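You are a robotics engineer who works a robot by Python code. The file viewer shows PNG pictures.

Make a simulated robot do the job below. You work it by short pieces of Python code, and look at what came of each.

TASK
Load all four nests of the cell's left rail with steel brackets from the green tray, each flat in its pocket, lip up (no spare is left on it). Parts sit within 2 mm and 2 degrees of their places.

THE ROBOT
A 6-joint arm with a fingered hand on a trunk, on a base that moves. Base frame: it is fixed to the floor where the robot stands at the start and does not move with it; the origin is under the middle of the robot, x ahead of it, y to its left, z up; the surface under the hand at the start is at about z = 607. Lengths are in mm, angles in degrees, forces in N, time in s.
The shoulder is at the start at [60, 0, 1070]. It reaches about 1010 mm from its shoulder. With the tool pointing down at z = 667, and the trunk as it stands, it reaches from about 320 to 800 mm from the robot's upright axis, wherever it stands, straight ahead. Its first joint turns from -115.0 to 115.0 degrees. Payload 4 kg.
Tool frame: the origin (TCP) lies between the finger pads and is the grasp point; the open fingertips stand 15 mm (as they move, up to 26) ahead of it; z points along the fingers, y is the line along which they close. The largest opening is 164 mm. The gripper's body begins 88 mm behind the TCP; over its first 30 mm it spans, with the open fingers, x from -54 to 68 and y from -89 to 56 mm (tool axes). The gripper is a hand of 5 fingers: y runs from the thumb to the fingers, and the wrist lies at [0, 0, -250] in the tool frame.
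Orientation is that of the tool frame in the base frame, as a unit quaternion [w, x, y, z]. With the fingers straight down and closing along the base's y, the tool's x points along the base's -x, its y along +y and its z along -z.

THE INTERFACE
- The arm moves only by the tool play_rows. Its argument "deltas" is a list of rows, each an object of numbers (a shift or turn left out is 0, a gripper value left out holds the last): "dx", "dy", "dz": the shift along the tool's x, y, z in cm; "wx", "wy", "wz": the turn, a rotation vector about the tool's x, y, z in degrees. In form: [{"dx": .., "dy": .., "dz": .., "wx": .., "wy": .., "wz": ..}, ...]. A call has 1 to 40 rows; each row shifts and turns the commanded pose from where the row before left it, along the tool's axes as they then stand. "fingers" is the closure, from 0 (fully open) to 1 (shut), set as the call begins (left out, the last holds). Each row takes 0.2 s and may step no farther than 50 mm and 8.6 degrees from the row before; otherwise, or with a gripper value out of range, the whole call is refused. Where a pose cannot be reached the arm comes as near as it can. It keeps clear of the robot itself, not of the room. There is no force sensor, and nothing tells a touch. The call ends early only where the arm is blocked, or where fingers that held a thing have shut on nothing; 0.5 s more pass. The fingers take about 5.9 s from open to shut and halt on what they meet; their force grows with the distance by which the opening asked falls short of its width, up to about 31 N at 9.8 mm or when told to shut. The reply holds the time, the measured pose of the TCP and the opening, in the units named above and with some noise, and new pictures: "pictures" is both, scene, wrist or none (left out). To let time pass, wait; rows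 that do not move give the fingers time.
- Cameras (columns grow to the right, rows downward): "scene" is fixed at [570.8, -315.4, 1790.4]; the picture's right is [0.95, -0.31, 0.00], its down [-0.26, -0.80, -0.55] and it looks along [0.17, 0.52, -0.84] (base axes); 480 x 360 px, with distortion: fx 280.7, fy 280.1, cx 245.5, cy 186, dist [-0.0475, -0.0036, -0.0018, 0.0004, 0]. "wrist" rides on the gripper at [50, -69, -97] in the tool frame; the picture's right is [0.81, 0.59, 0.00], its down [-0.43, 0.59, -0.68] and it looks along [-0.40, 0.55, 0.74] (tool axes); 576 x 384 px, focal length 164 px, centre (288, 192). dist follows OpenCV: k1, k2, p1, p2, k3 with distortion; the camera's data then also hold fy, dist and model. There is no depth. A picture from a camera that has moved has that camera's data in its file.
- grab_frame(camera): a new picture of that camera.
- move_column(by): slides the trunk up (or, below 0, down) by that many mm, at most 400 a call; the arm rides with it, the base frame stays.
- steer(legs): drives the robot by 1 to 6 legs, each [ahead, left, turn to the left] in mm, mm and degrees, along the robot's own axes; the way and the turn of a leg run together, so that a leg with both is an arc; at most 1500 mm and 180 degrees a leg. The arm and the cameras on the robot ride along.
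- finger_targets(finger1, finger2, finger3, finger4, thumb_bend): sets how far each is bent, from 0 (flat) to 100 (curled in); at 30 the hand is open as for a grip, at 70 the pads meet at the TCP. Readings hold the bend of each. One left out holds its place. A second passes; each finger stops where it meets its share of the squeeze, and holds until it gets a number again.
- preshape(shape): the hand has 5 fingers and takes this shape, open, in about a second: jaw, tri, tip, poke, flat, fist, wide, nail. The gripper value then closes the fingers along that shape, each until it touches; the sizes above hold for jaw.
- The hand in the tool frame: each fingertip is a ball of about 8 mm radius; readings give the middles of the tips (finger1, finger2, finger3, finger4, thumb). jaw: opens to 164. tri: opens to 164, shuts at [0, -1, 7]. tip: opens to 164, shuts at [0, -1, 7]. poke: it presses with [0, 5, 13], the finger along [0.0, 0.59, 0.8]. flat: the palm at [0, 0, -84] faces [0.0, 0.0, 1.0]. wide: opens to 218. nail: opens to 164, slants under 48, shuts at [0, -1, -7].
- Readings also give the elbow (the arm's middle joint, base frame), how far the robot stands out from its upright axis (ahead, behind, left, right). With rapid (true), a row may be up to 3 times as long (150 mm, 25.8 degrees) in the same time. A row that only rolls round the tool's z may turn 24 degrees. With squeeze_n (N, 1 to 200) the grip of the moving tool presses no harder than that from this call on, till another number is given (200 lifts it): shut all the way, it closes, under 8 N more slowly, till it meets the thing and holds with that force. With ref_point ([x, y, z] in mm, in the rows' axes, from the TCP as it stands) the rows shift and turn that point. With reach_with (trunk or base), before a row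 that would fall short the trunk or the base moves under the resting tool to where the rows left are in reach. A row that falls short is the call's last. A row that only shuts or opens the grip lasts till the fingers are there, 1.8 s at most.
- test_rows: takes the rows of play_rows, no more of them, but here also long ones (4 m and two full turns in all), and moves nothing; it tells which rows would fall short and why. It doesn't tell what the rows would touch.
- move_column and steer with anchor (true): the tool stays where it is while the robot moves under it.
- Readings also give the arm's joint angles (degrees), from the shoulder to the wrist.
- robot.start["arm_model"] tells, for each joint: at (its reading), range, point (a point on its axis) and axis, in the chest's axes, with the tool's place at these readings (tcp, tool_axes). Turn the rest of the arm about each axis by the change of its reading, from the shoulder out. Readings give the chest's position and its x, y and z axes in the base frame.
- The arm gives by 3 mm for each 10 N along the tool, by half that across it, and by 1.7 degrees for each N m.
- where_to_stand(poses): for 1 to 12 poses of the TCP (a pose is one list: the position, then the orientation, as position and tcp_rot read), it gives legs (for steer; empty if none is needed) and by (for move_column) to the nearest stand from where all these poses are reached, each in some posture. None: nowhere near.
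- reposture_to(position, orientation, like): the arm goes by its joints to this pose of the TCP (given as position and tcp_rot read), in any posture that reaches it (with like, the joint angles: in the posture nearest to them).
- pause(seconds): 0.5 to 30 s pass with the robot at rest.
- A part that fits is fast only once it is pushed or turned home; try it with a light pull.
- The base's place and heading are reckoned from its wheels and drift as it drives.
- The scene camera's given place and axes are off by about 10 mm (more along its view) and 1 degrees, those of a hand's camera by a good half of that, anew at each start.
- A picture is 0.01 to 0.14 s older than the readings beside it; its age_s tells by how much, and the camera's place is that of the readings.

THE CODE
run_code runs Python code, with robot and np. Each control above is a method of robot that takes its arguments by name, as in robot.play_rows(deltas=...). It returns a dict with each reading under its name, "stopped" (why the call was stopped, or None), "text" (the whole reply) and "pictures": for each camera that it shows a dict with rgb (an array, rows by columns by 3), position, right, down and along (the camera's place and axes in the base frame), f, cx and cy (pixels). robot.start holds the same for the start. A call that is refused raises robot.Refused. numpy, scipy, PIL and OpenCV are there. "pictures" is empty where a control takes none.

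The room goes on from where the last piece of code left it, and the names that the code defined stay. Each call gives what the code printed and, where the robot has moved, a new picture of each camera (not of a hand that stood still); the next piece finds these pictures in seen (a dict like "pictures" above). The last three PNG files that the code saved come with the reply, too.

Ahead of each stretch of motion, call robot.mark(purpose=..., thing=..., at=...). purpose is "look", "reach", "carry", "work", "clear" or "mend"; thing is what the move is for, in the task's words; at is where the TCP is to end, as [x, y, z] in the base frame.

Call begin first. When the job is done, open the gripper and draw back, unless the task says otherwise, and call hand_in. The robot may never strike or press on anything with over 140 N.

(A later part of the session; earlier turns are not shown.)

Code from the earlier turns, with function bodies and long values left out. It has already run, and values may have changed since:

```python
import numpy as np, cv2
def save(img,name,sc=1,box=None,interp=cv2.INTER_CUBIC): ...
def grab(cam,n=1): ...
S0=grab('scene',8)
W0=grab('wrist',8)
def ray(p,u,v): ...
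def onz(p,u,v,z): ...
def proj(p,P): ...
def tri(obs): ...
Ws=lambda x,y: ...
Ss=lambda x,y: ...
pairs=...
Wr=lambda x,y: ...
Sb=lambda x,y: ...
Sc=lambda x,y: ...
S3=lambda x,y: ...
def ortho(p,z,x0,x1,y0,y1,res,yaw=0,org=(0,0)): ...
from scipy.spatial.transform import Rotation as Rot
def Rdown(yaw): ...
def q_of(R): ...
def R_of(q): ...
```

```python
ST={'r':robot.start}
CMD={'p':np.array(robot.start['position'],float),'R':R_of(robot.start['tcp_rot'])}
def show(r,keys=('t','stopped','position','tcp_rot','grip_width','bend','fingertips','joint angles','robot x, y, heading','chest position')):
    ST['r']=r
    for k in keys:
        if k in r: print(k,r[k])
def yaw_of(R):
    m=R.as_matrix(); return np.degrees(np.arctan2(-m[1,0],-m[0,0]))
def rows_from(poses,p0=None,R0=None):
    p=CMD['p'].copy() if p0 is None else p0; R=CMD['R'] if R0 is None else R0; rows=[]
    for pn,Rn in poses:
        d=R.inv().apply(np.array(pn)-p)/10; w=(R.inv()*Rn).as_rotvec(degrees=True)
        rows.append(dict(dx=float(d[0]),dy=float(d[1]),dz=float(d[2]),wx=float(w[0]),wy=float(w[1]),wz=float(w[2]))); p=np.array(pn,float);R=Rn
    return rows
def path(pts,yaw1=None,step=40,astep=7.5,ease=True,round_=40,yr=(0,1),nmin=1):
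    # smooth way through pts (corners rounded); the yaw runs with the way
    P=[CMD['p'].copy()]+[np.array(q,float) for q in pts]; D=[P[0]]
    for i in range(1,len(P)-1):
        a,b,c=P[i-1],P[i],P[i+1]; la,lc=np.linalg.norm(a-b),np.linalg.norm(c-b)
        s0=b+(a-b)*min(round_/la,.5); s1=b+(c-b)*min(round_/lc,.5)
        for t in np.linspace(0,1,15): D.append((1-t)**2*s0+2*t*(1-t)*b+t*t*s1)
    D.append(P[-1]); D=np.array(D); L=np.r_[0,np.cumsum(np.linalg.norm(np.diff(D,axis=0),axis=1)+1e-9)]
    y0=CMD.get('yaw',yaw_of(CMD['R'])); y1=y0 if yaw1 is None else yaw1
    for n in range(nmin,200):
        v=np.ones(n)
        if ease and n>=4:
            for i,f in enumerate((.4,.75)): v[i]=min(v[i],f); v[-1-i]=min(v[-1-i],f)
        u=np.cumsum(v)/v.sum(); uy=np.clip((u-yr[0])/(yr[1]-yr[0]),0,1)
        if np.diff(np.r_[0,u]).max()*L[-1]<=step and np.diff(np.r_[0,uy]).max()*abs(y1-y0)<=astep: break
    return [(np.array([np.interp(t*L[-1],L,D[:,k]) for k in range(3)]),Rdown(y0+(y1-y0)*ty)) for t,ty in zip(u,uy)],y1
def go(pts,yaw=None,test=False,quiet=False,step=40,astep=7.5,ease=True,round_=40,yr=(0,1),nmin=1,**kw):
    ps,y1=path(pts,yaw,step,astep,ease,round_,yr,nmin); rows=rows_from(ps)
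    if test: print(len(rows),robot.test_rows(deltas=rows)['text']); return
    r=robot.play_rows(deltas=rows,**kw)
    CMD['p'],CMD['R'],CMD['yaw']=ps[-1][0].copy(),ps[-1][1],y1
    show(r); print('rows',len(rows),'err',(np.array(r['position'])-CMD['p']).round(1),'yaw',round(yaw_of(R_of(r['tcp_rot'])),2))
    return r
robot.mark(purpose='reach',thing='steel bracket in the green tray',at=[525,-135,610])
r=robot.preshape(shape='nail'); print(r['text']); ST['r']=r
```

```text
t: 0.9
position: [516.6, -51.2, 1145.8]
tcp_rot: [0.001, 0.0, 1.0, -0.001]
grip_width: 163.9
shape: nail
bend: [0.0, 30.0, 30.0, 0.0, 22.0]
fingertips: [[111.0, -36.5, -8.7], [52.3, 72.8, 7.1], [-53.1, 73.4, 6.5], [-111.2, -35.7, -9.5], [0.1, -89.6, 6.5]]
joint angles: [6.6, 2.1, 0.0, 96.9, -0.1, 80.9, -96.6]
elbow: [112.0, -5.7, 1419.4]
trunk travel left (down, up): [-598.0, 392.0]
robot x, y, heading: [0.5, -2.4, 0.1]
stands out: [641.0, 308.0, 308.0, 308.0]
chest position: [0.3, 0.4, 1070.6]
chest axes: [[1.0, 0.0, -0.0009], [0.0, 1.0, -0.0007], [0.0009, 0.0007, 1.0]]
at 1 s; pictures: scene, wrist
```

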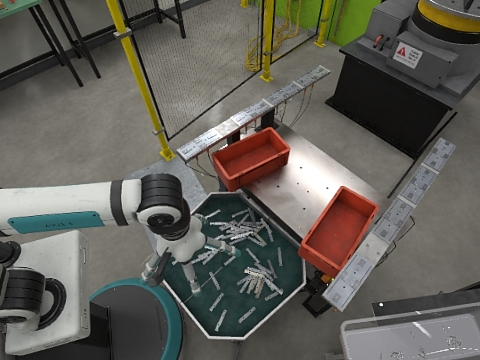

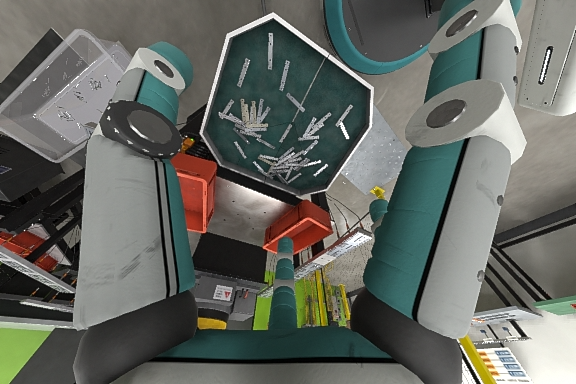

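```python
CMD['yaw']=0.0
go([(565,-70,740)],30,test=True)
r=go([(565,-70,740)],30,fingers=0.35)
LOG=[]
def snap(name,n=8,scene=True):
    w=grab('wrist',n); e=dict(name=name,w=w,r={k:v for k,v in ST['r'].items() if k!='pictures'},cmd=(CMD['p'].copy(),CMD['yaw']))
    if scene: e['s']=grab('scene',2)
    LOG.append(e); return w
LOG.append(dict(name='start',w=W0,s=S0,r={k:v for k,v in robot.start.items() if k!='pictures'}))
W1=snap('hover1'); print({k:v for k,v in W1.items() if k!='rgb'})
save(W1['rgb'],'a.png',3)
```

```text
12 every row is in reach
fingertips at the last pose, as now bent (base frame): [[486.0, -158.0, 749.0], [482.0, -34.0, 734.0], [573.0, 18.0, 734.0], [678.0, -47.0, 750.0], [609.0, -149.0, 734.0]]
t 4.5
stopped None
position [564.3, -71.9, 742.0]
tcp_rot [0.0, -0.257, 0.966, 0.0]
grip_width 107.2
bend [0.0, 44.0, 44.0, 0.0, 45.0]
fingertips [[112.8, -37.3, -10.8], [35.8, 48.5, 7.0], [-35.8, 49.4, 6.6], [-112.8, -36.6, -11.6], [0.3, -60.5, 7.9]]
joint angles [8.2, 40.5, 0.0, 107.1, 0.0, 32.2, -128.0]
robot x, y, heading [0.5, -2.4, 0.1]
chest position [1.6, -0.0, 1070.3]
rows 12 err [-0.7 -1.9  2. ] yaw 29.8
{'position': array([ 555.9, -158.2,  838.4]), 'right': array([-0.9941,  0.108 , -0.0019]), 'down': array([0.0782, 0.7321, 0.6767]), 'along': array([ 0.0745,  0.6726, -0.7362]), 'f': 164.1, 'cx': 288.0, 'cy': 192.0, 'age_s': 0.115, 'std': np.float32(3.0945551)}
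at 5 s; pictures: scene, wrist, a.png
```

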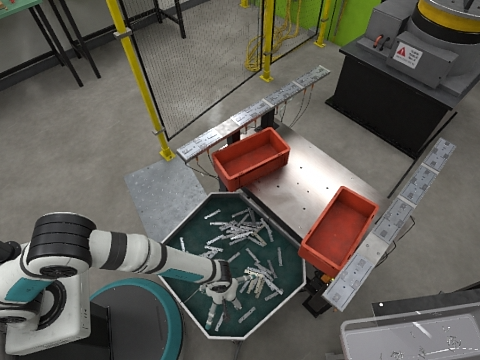

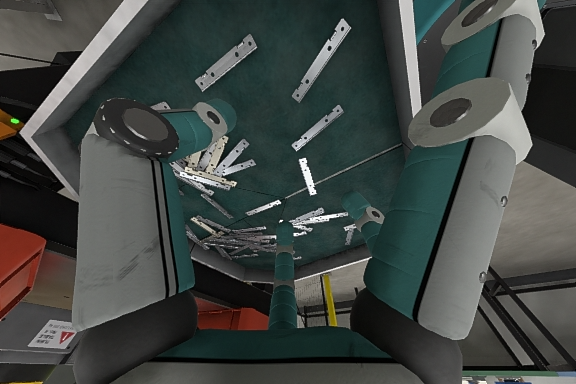

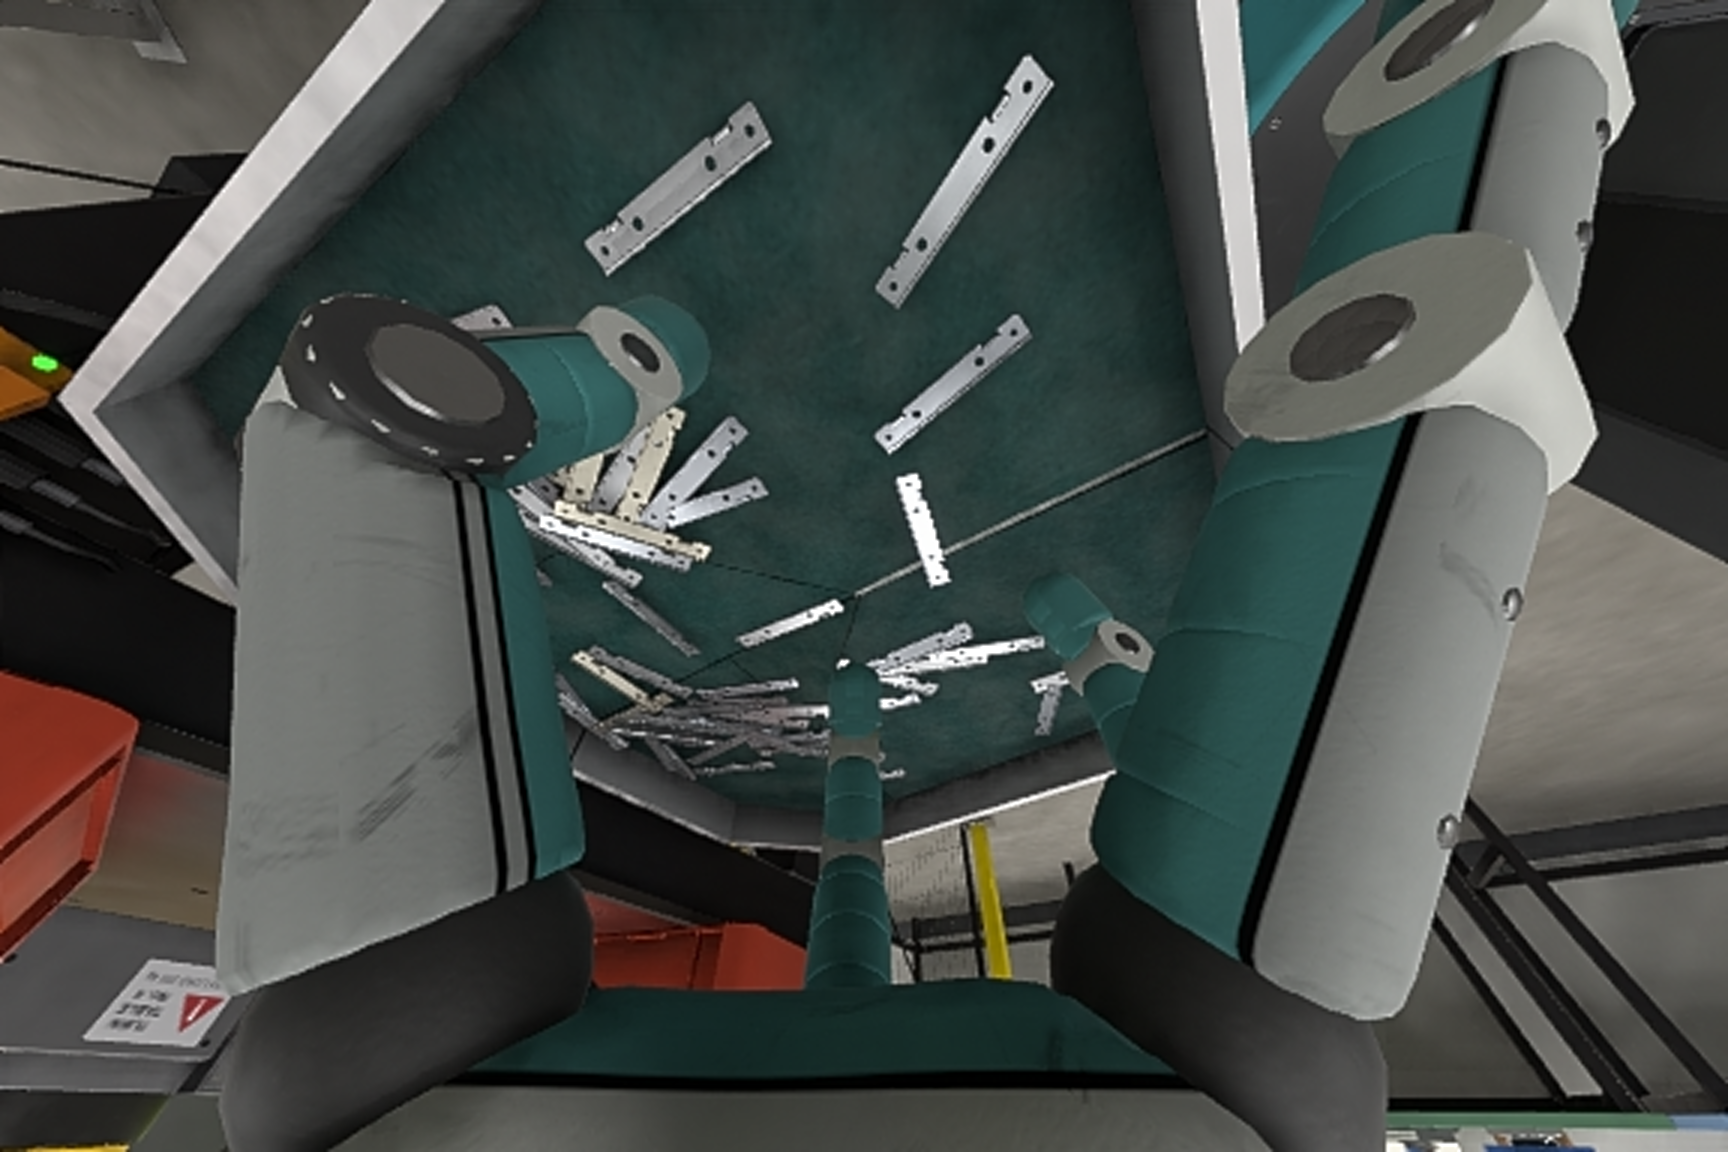

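```python
save(W1['rgb'],'a.png',9,(185,10,365,160))
save(W1['rgb'],'b.png',12,(235,140,345,225))
save(ortho(W1,608,400,750,-230,150,0.3),'c.png')
```

```text
at 5 s; pictures: a.png, b.png, c.png
```

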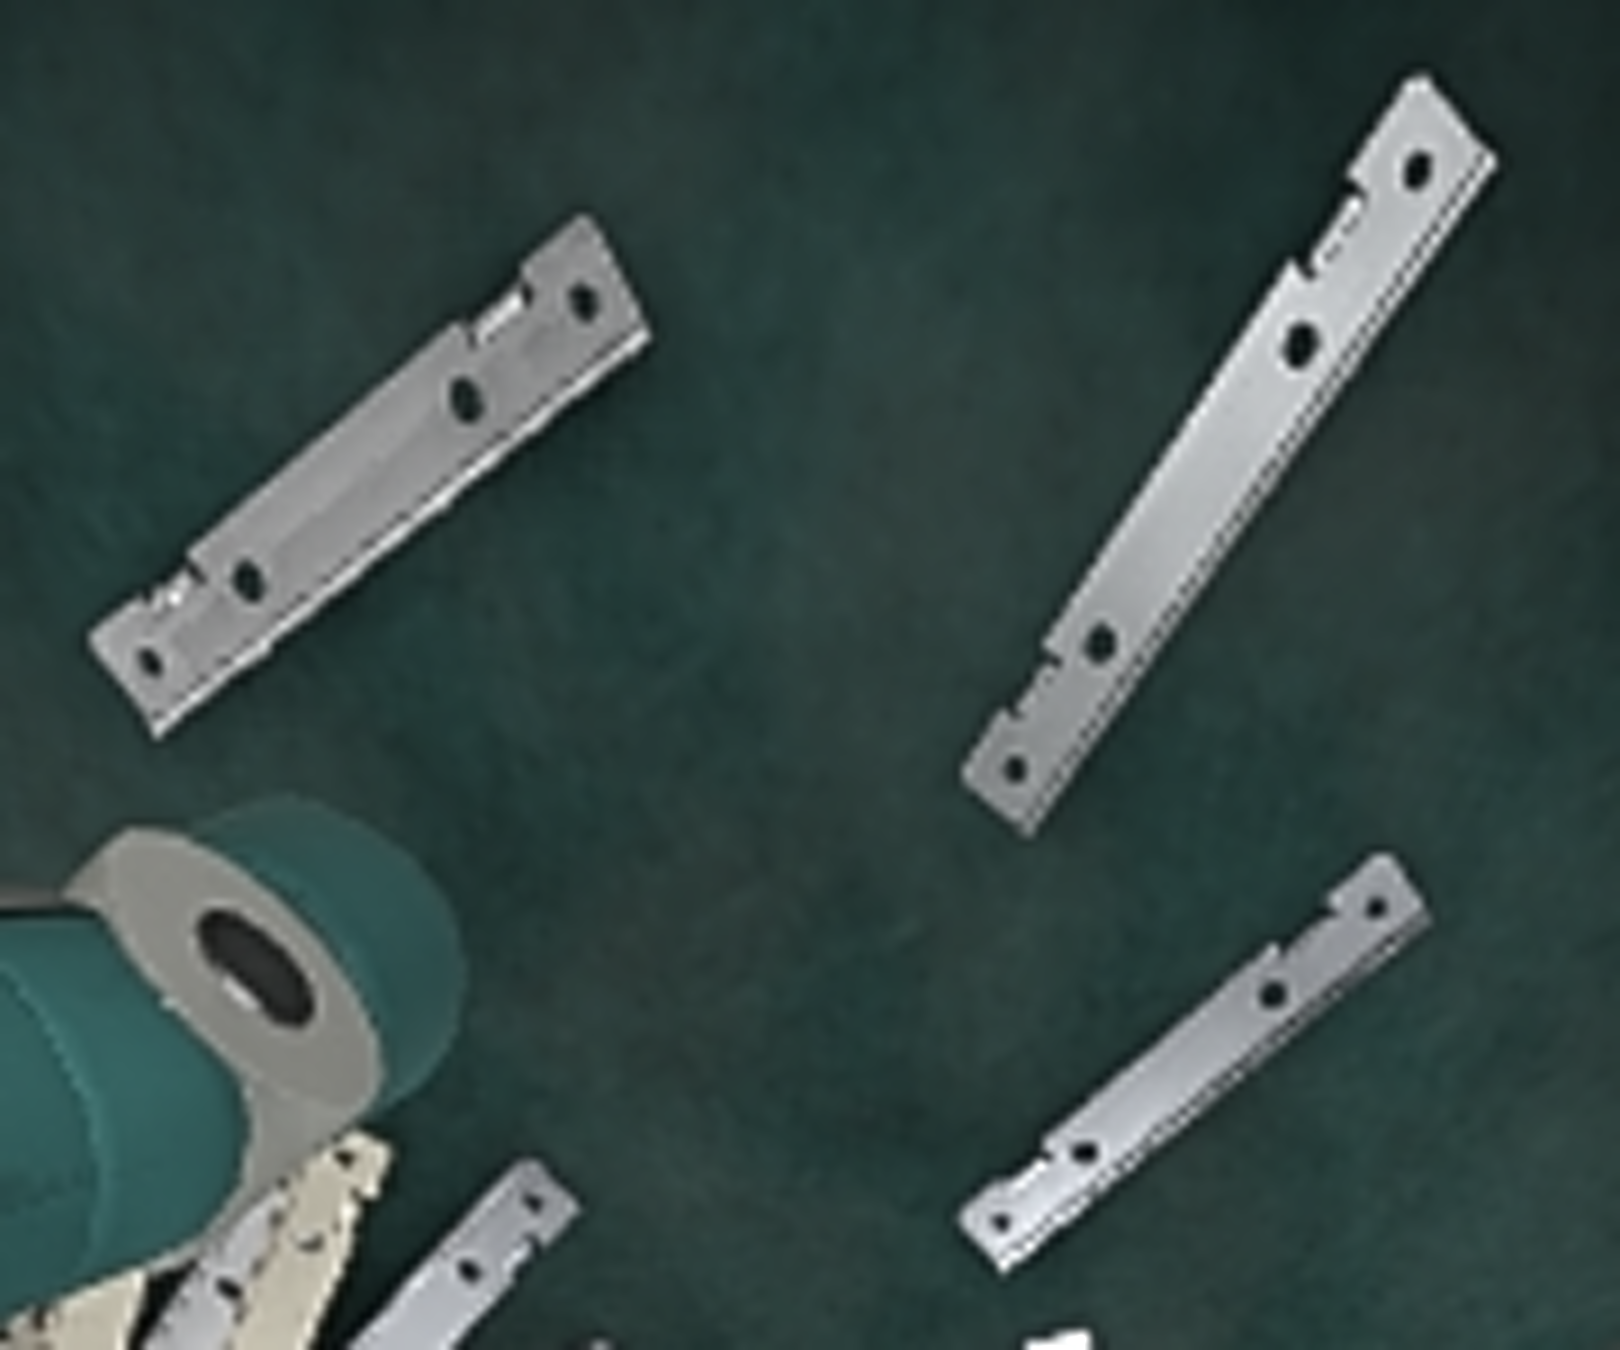

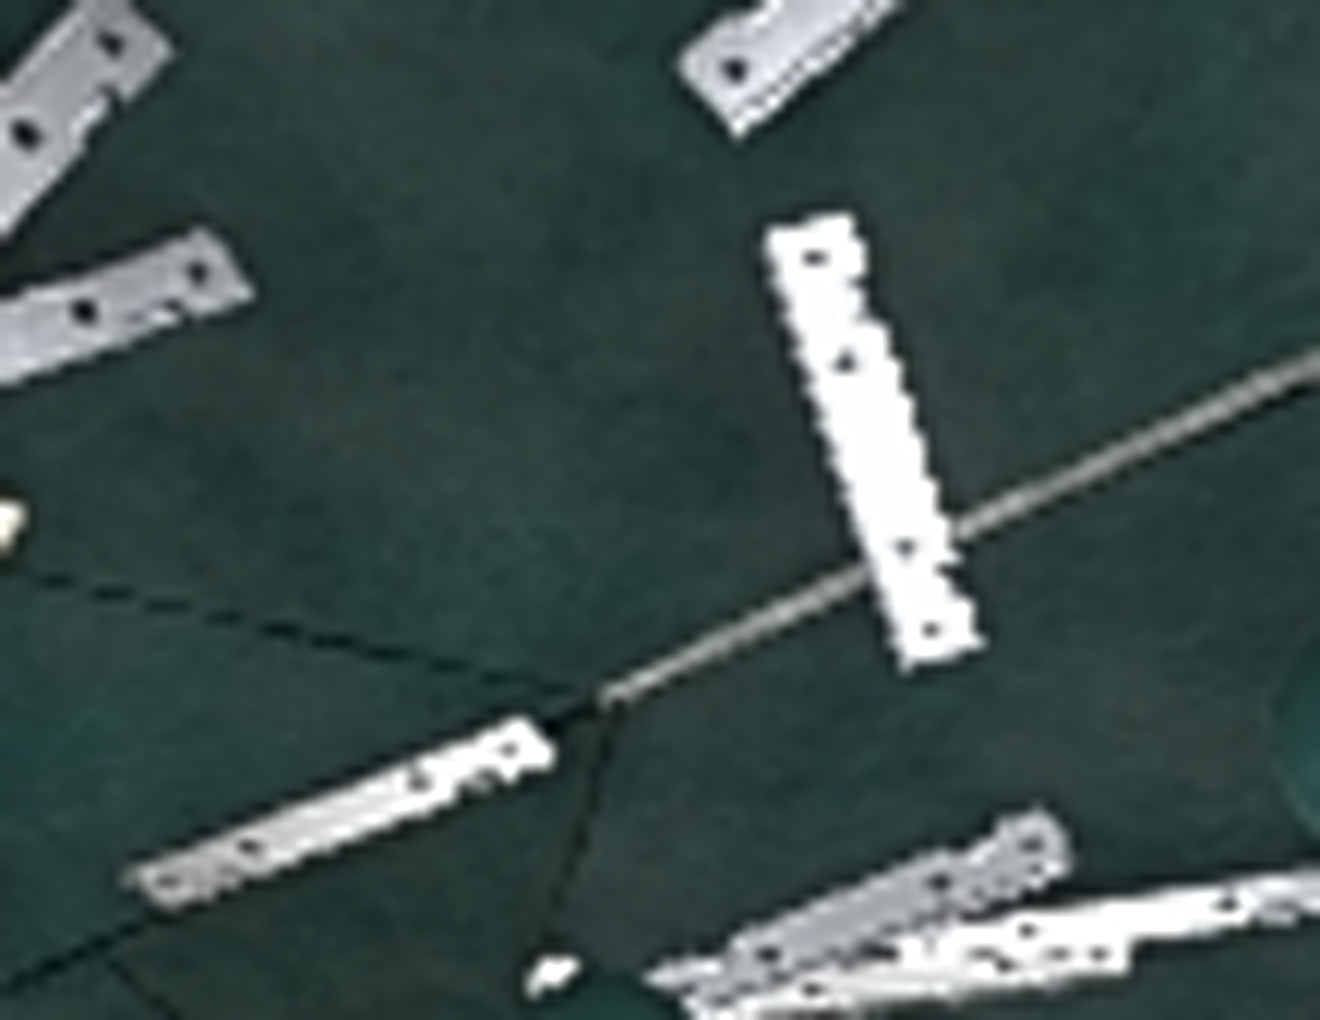

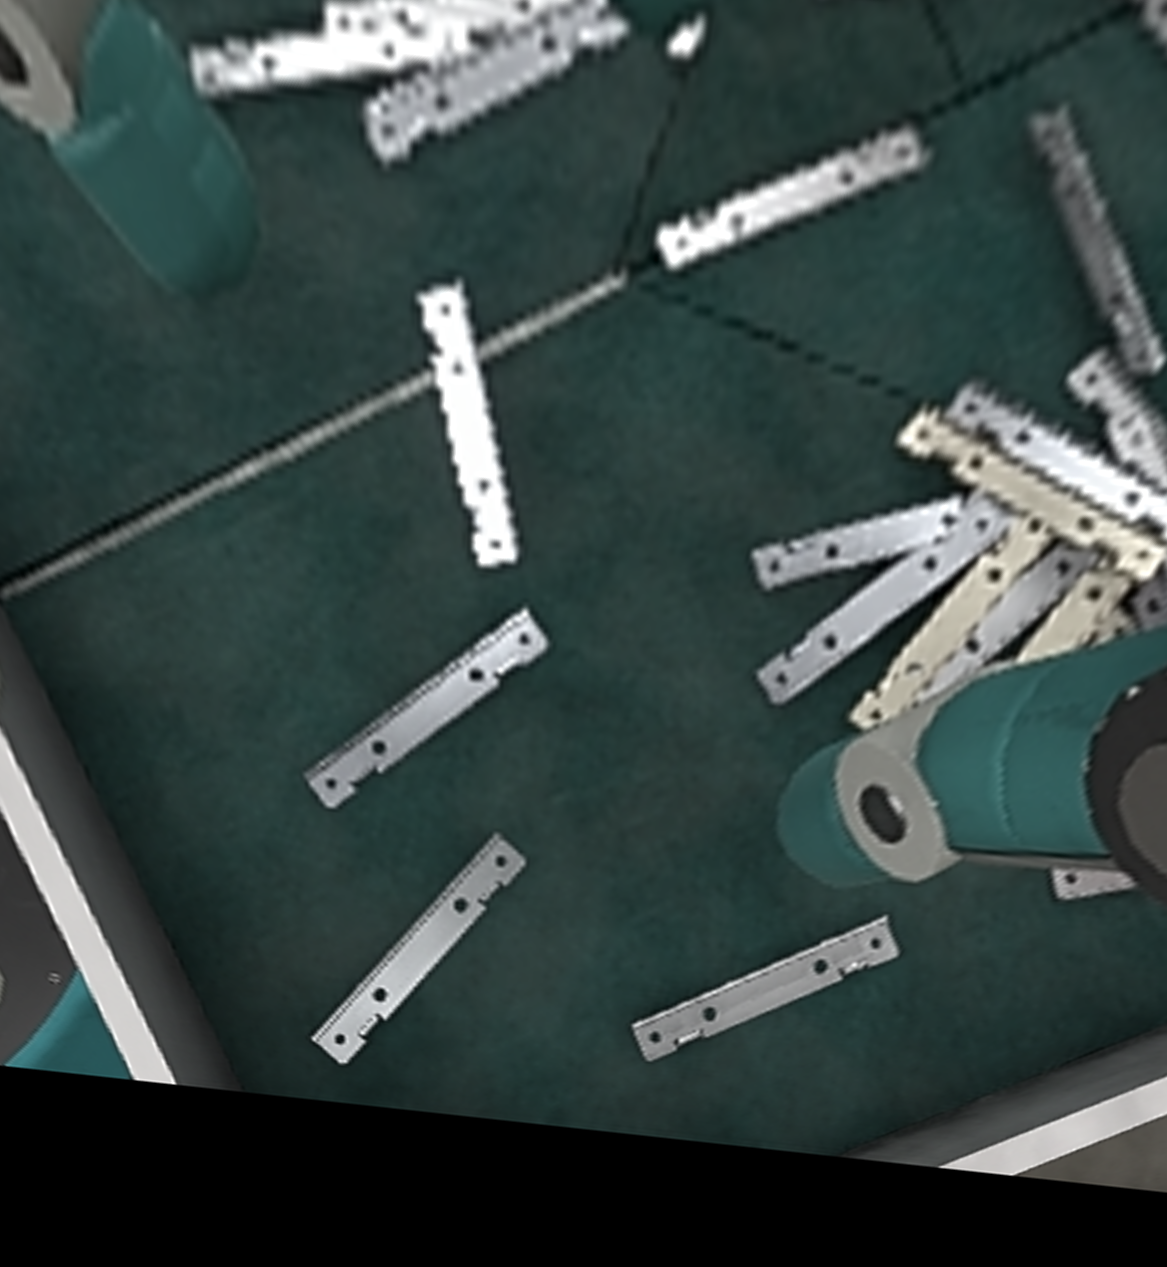

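```python
S1=grab('scene',6)
def grid(img,x0,y1,res,stepmm=50,col=(255,255,0)):
    img=img.copy(); h,w=img.shape[:2]
    for x in np.arange(np.ceil(x0/stepmm)*stepmm,x0+w*res,stepmm):
        u=int(round((x-x0)/res)); cv2.line(img,(u,0),(u,8),col,1); cv2.putText(img,'%g'%x,(u+2,20),0,.4,col,1)
        for y in np.arange(np.floor(y1/stepmm)*stepmm,y1-h*res,-stepmm):
            cv2.circle(img,(u,int(round((y1-y)/res))),1,col,-1)
    for y in np.arange(np.floor(y1/stepmm)*stepmm,y1-h*res,-stepmm):
        v=int(round((y1-y)/res)); cv2.line(img,(0,v),(8,v),col,1); cv2.putText(img,'%g'%y,(10,v+4),0,.4,col,1)
    return img
save(grid(ortho(S1,608,250,950,-280,480,0.55),250,480,.55),'a.png')
save(grid(ortho(W0,608,250,950,-280,480,0.55),250,480,.55),'b.png')
save(S1['rgb'],'c.png',5,(0,190,290,360))
```

```text
at 5 s; pictures: a.png, b.png, c.png
```

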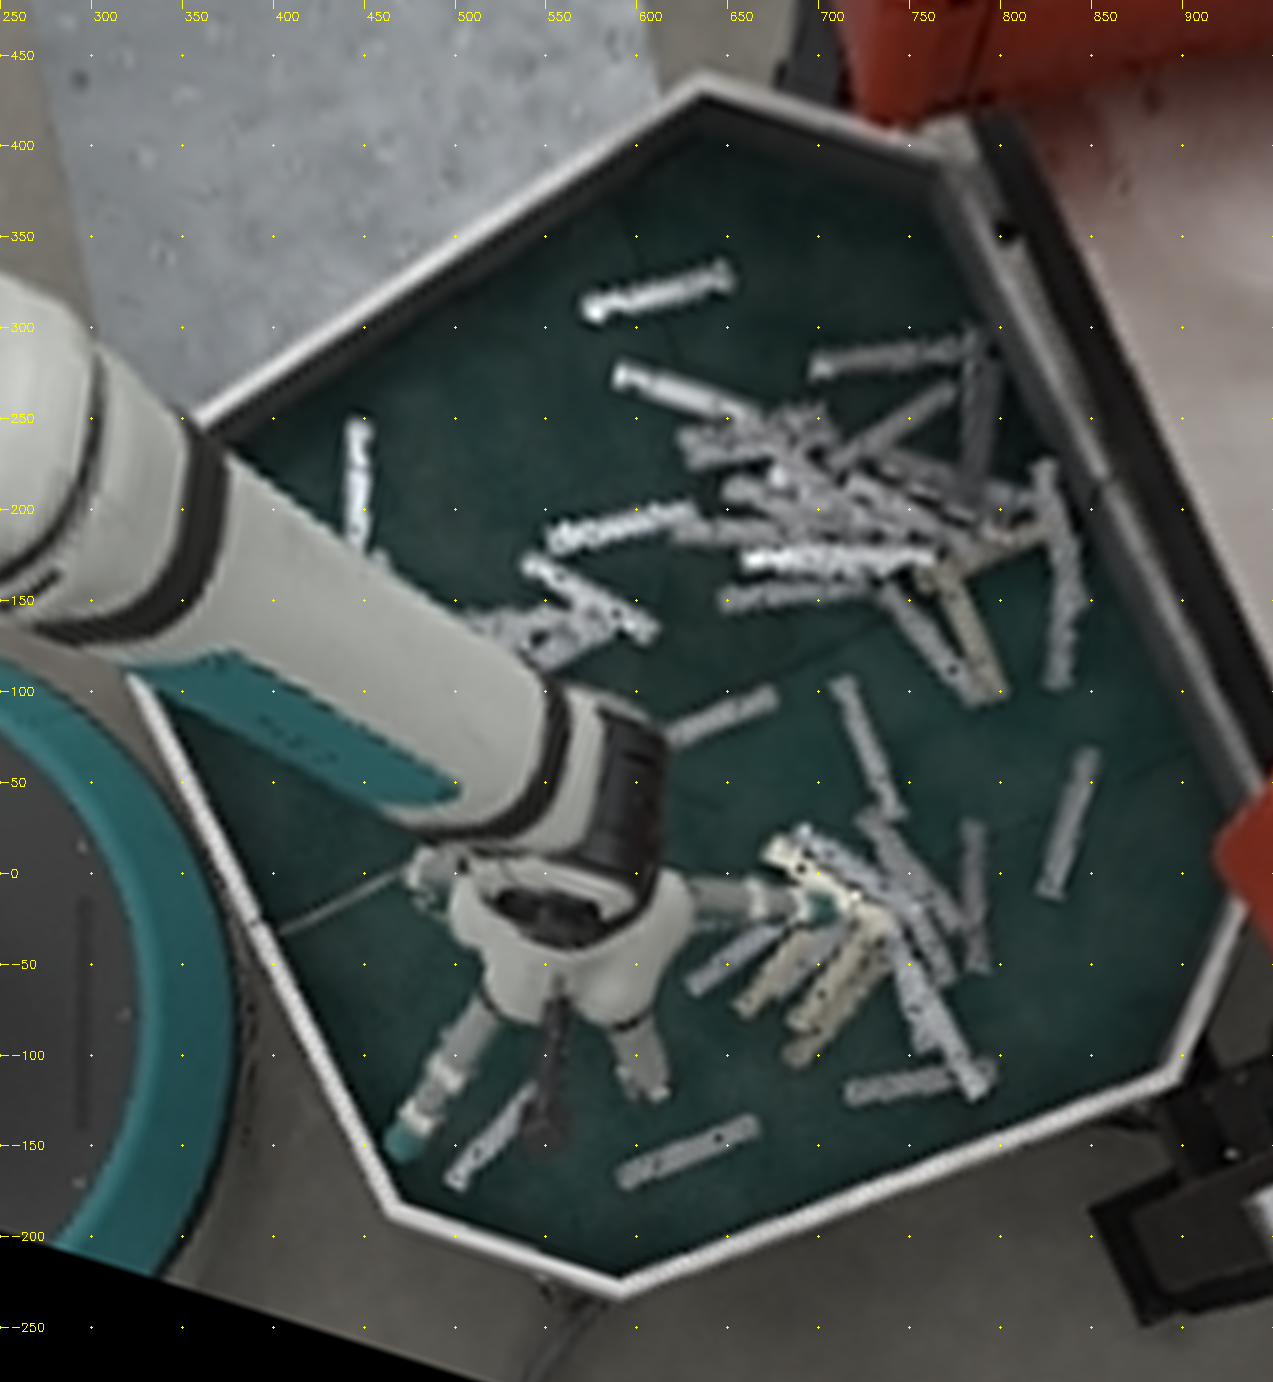

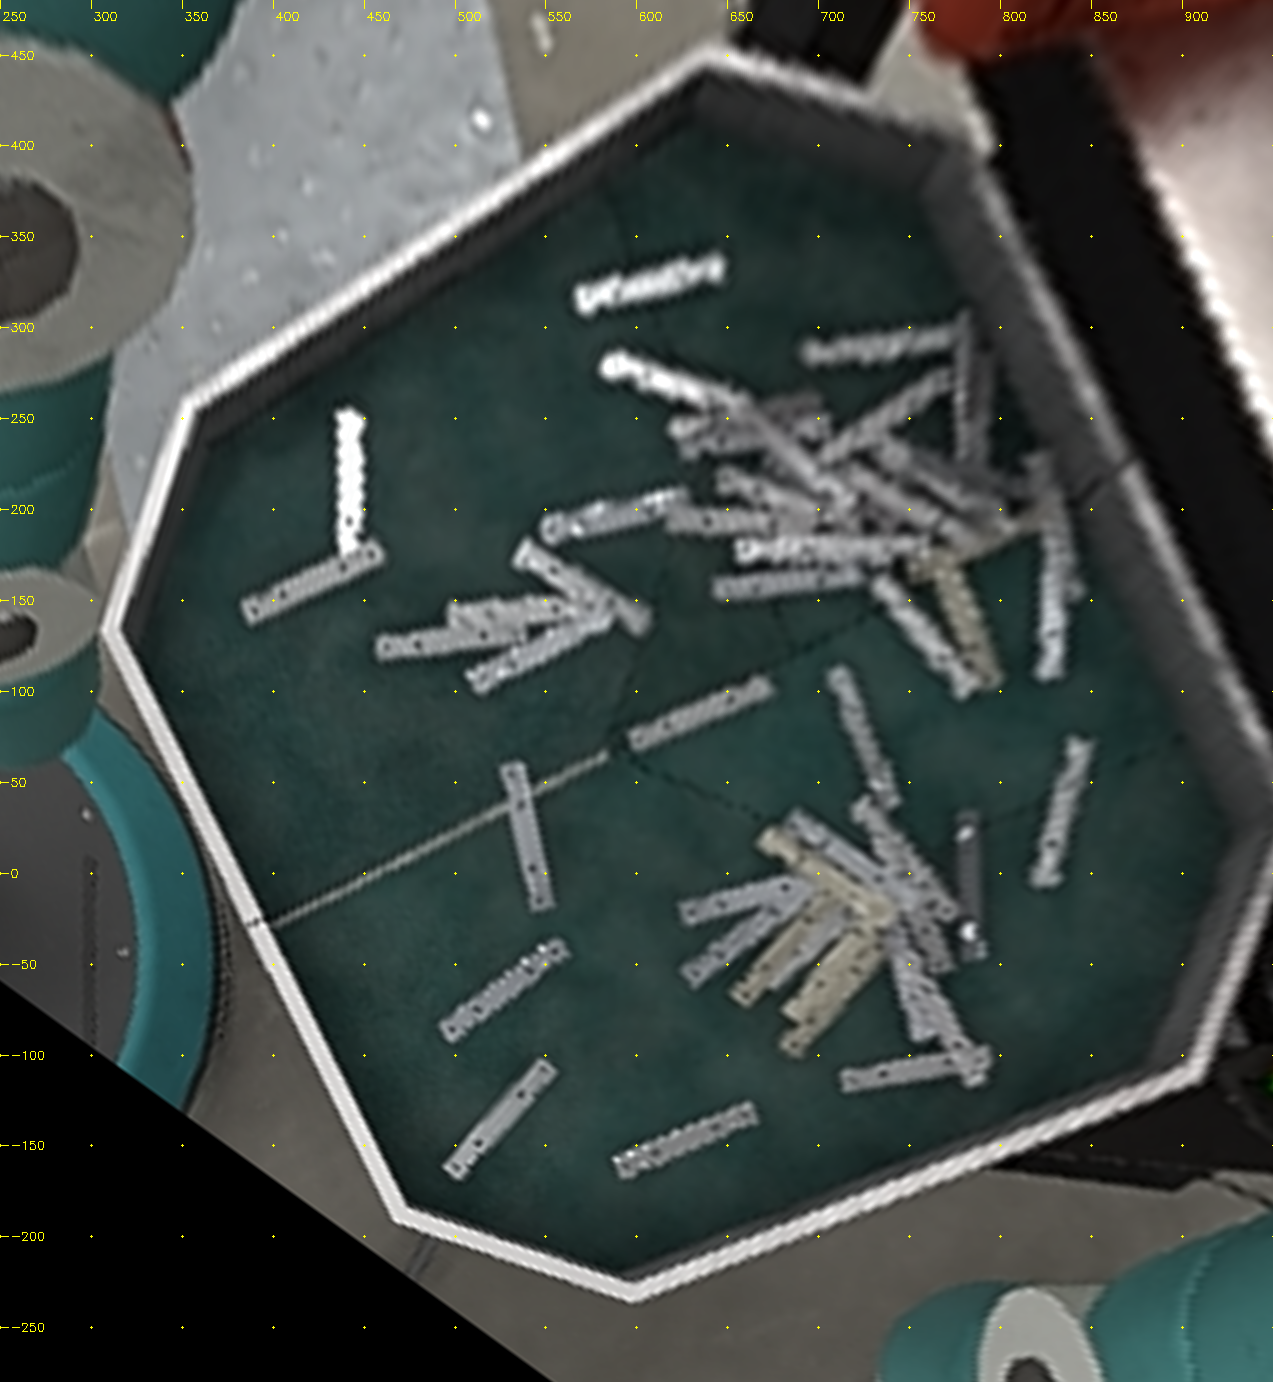

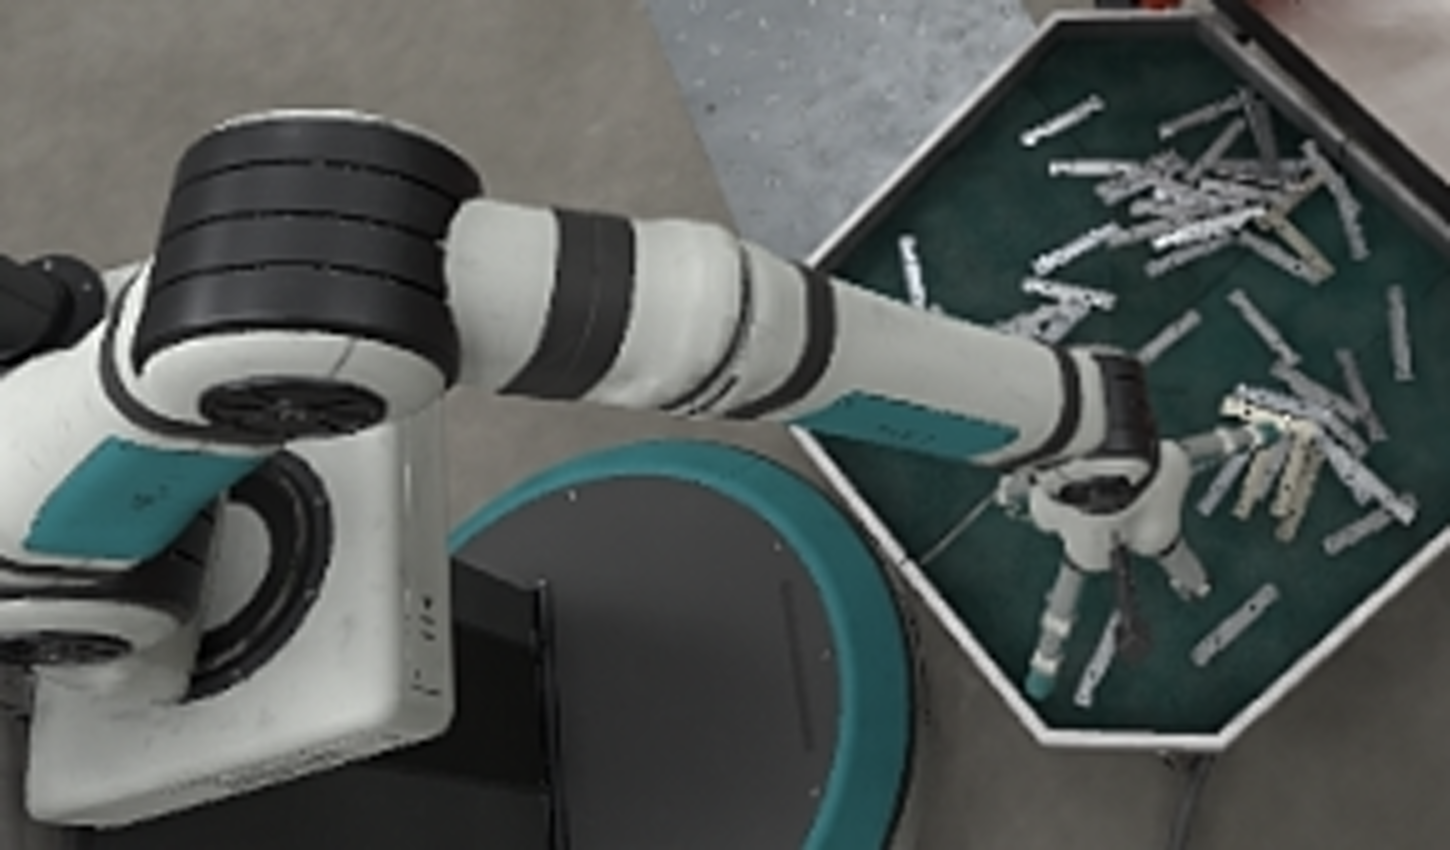

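```python
for k,a,b in [('rim3',(58,802),(60,402)),('rim4',(825,1143),(886,841)),('seam centre',(618,730),(856,594)),('seam wall',(815,345),(1205,433))]:
    X,e=tri([(W0,*Ws(*a)),(W1,*S3(*b))]); print(k,X.round(1),np.round(e,1))
Wa=lambda x,y:(185+(x+.5)/9-.5,10+(y+.5)/9-.5)
Wb=lambda x,y:(235+(x+.5)/12-.5,140+(y+.5)/12-.5)
ends={'A1':Wa(1460,115),'A2':Wa(993,805),'B1':Wa(620,272),'B2':Wa(120,688),'C1':Wa(1412,882),'C2':Wa(980,1246),'D1':Wb(806,218),'D2':Wb(945,658),'E1':Wb(540,740),'E2':Wb(145,893)}
for k,b in ends.items():
    X,e=tri([(W0,*Ws(*pairs[k][0])),(W1,*b)]); print(k,X.round(1),np.round(e,1))
def hole(p,u,v,rad=2.2):
    g=cv2.cvtColor(p['rgb'],cv2.COLOR_RGB2GRAY).astype(float)
    for it in range(4):
        u0,v0=int(round(u)),int(round(v)); k=int(np.ceil(rad))+1
        yy,xx=np.mgrid[v0-k:v0+k+1,u0-k:u0+k+1]; a=g[v0-k:v0+k+1,u0-k:u0+k+1]; d=np.hypot(xx-u,yy-v)
        bg=np.median(a[(d>rad-.6)&(d<rad+.6)]); w=np.clip(bg-a-5,0,None)*np.clip(rad+.5-d,0,1)
        u,v=(w*xx).sum()/w.sum(),(w*yy).sum()/w.sum()
    return u,v
H1={'A':[Wa(1418,170),Wa(1298,345),Wa(1100,644),Wa(1015,768)],'B':[Wa(583,301),Wa(466,401),Wa(247,582),Wa(150,663)],'C':[Wa(1375,906),Wa(1272,994),Wa(1085,1152),Wa(1001,1222)],'D':[Wb(813,257),Wb(845,361),Wb(905,547),Wb(931,629)],'E':[Wb(510,749),Wb(417,779),Wb(250,847),Wb(168,881)]}
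for k in H1:
    H1[k]=[hole(W1,*q,rad=2.8 if k in'AB' else 2 if k=='C' else 1.3) for q in H1[k]]
    P=np.array([onz(W1,*q,608.5) for q in H1[k]]); d=P[3]-P[0]
    print(k,P.mean(0).round(1),'len',np.linalg.norm(d).round(1),np.linalg.norm(P[2]-P[1]).round(1),'ang',np.degrees(np.arctan2(d[1],d[0])).round(1))
for q in [(1197,0),(1238,360),(1233,0),(1262,330),(445,0),(97,405)]: print(q,onz(W1,*S3(*q),645).round(0))
for q in [(1132,0),(1205,433),(540,0),(200,385)]: print(q,onz(W1,*S3(*q),607).round(0))
```

```text
rim3 [ 883.8 -112.1  647.5] [0.1 0.1]
rim4 [612.7 424.1 640.4] [17.3 17.3]
seam centre [586.3  68.2 606.3] [0.7 0.7]
seam wall [399.1 -27.5 608. ] [0.7 0.7]
A1 [ 497.5 -165.3  606.9] [0.3 0.3]
A2 [ 552.7 -104.2  605.3] [1. 1.]
B1 [ 595.1 -164.3  581.4] [0.8 0.8]
B2 [ 664.9 -130.5  612.9] [0.9 0.9]
C1 [494.5 -88.9 609.7] [0.6 0.6]
C2 [560.2 -39.3 610.4] [0.9 0.9]
D1 [548.7 -18.9 606.6] [0.6 0.6]
D2 [531.   60.2 611.3] [0.7 0.7]
E1 [597.2  70.4 612.9] [0.7 0.7]
E2 [672.6 103.6 611.1] [1.4 1.4]
A [ 526.1 -135.   608.5] len 71.8 36.2 ang 47.8
B [ 629.3 -147.   608.5] len 71.9 36.1 ang 23.1
C [528.3 -63.6 608.5] len 72.2 36.4 ang 36.6
D [541.1  21.6 608.5] len 71.9 36.1 ang 102.2
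E [637.4  89.8 608.5] len 71.4 35.6 ang 22.5
(1197, 0) [ 469. -172.  645.]
(1238, 360) [423. -78. 645.]
(1233, 0) [ 460. -171.  645.]
(1262, 330) [418. -88. 645.]
(445, 0) [ 661. -193.  645.]
(97, 405) [ 875. -109.  645.]
(1132, 0) [ 472. -177.  607.]
(1205, 433) [399. -26. 607.]
(540, 0) [ 653. -197.  607.]
(200, 385) [ 878. -102.  607.]
at 5 s; pictures: none, as the robot has not moved
```

```python
robot.mark(purpose='reach',thing='steel bracket in the middle of the green tray',at=[637,90,608])
r=go([(637.4,89.8,660)],22.5,fingers=0.84,step=22)
W2=snap('aboveE'); save(W2['rgb'],'a.png',3)
```

```text
t 7.2
stopped None
position [635.8, 89.0, 660.0]
tcp_rot [0.001, -0.195, 0.981, 0.0]
grip_width 26.5
bend [0.0, 70.0, 70.0, 0.0, 57.0]
fingertips [[112.8, -37.3, -10.8], [11.7, 16.7, -7.4], [-11.9, 16.8, -8.1], [-112.8, -36.6, -11.6], [0.0, -21.0, -8.1]]
joint angles [-8.7, 58.1, 0.0, 87.4, 0.2, 34.3, -103.9]
robot x, y, heading [0.5, -2.4, 0.1]
chest position [1.2, 1.3, 1069.2]
rows 11 err [-1.6 -0.8  0. ] yaw 22.49
at 7 s; pictures: scene, wrist, a.png
```

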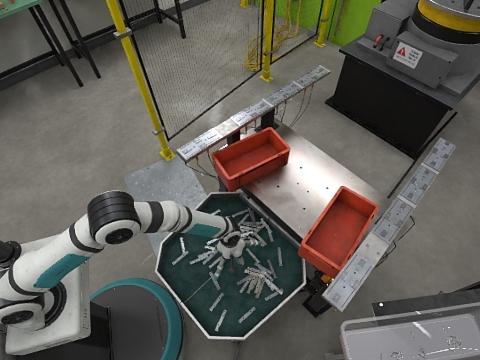

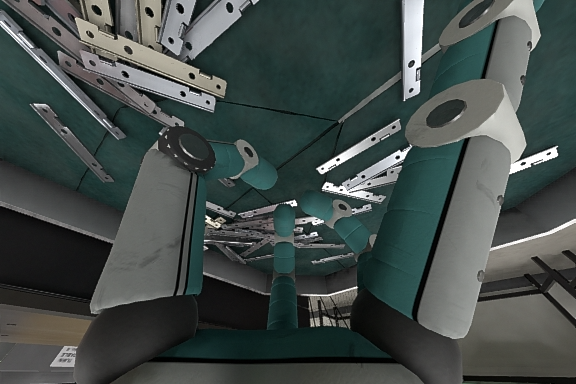

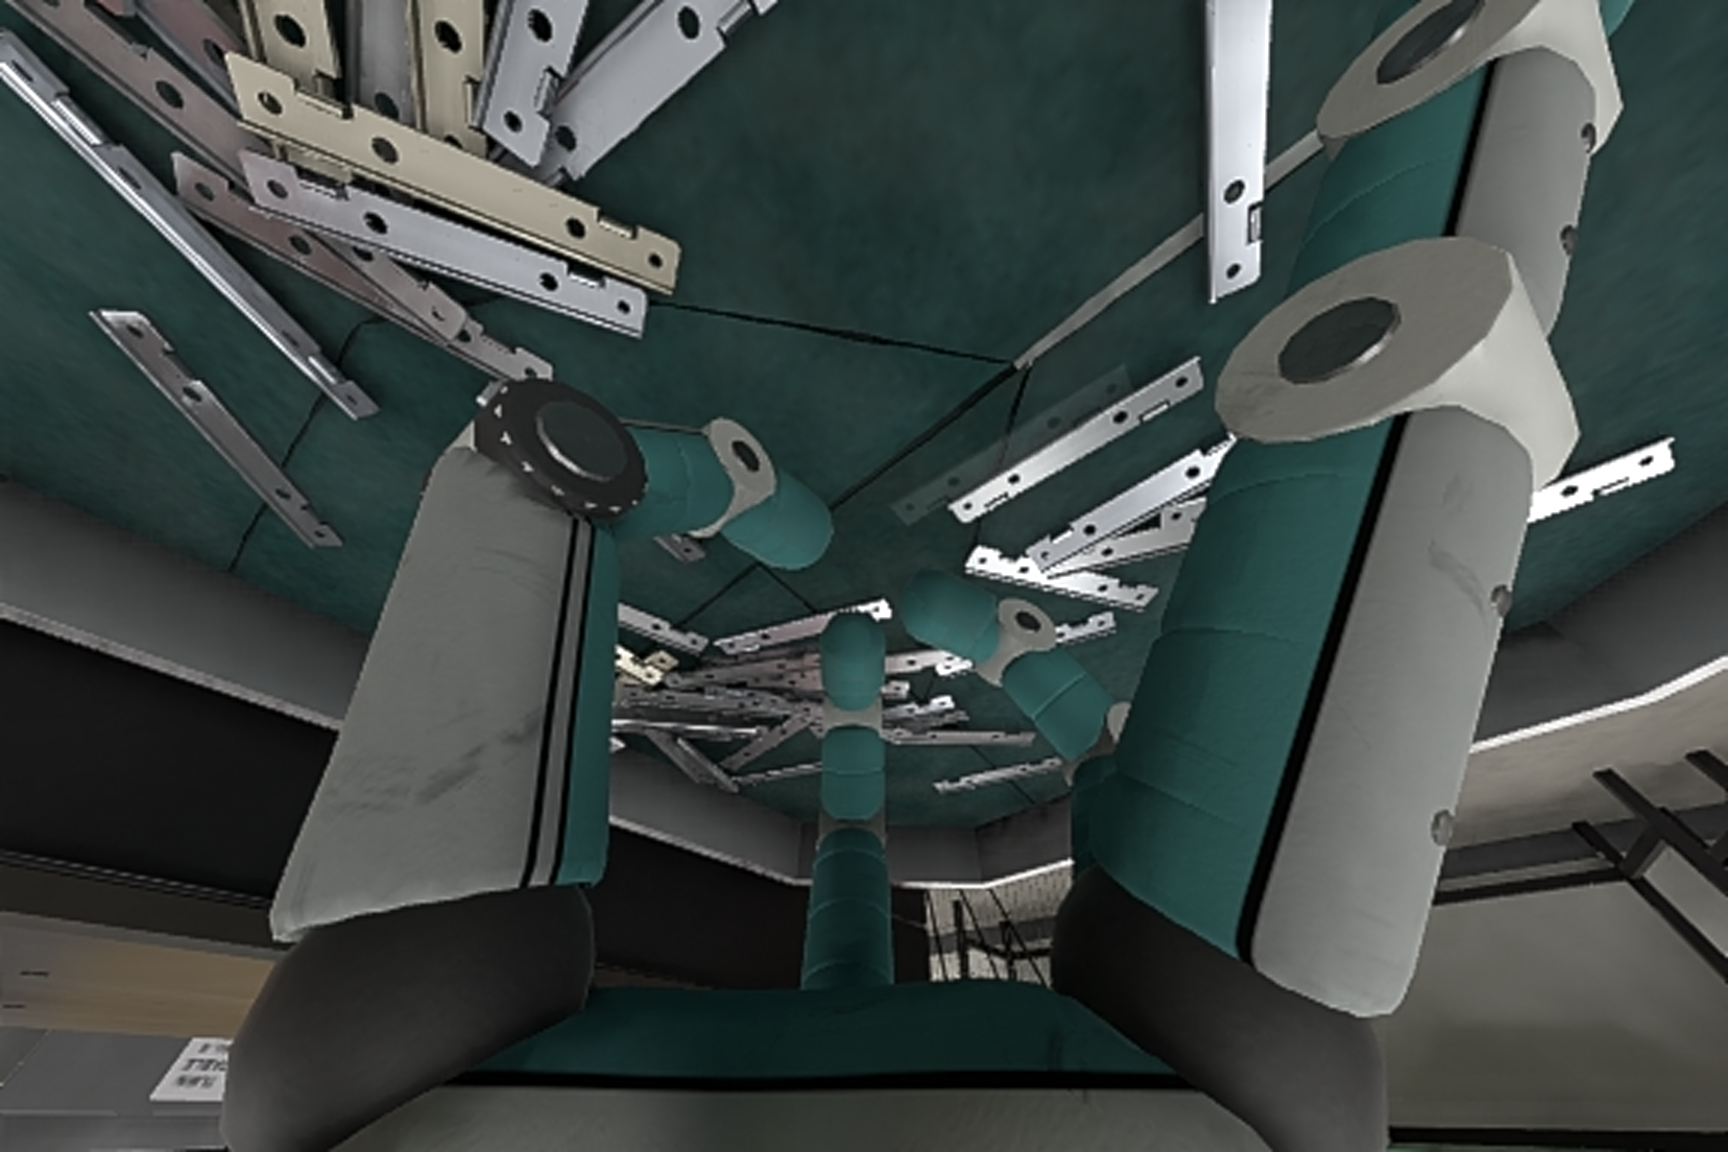

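```python
W2=snap('aboveE2'); print({k:v for k,v in W2.items() if k!='rgb'})
save(W2['rgb'],'a.png',10,(295,60,435,200))
save(np.hstack([grid(ortho(W2,608.5,500,760,-20,200,0.33),500,200,.33,20),grid(ortho(r['pictures']['wrist'] if r['pictures'] else W1,608.5,500,760,-20,200,0.33),500,200,.33,20)]),'b.png')
save(W2['rgb'],'c.png',7,(20,0,260,190))
```

```text
{'position': array([617.8,   4.6, 757. ]), 'right': array([-0.9718,  0.2358, -0.0018]), 'down': array([0.172 , 0.7136, 0.6791]), 'along': array([ 0.1615,  0.6596, -0.734 ]), 'f': 164.1, 'cx': 288.0, 'cy': 192.0, 'age_s': 0.119, 'std': np.float32(3.0508587)}
at 7 s; pictures: a.png, b.png, c.png
```

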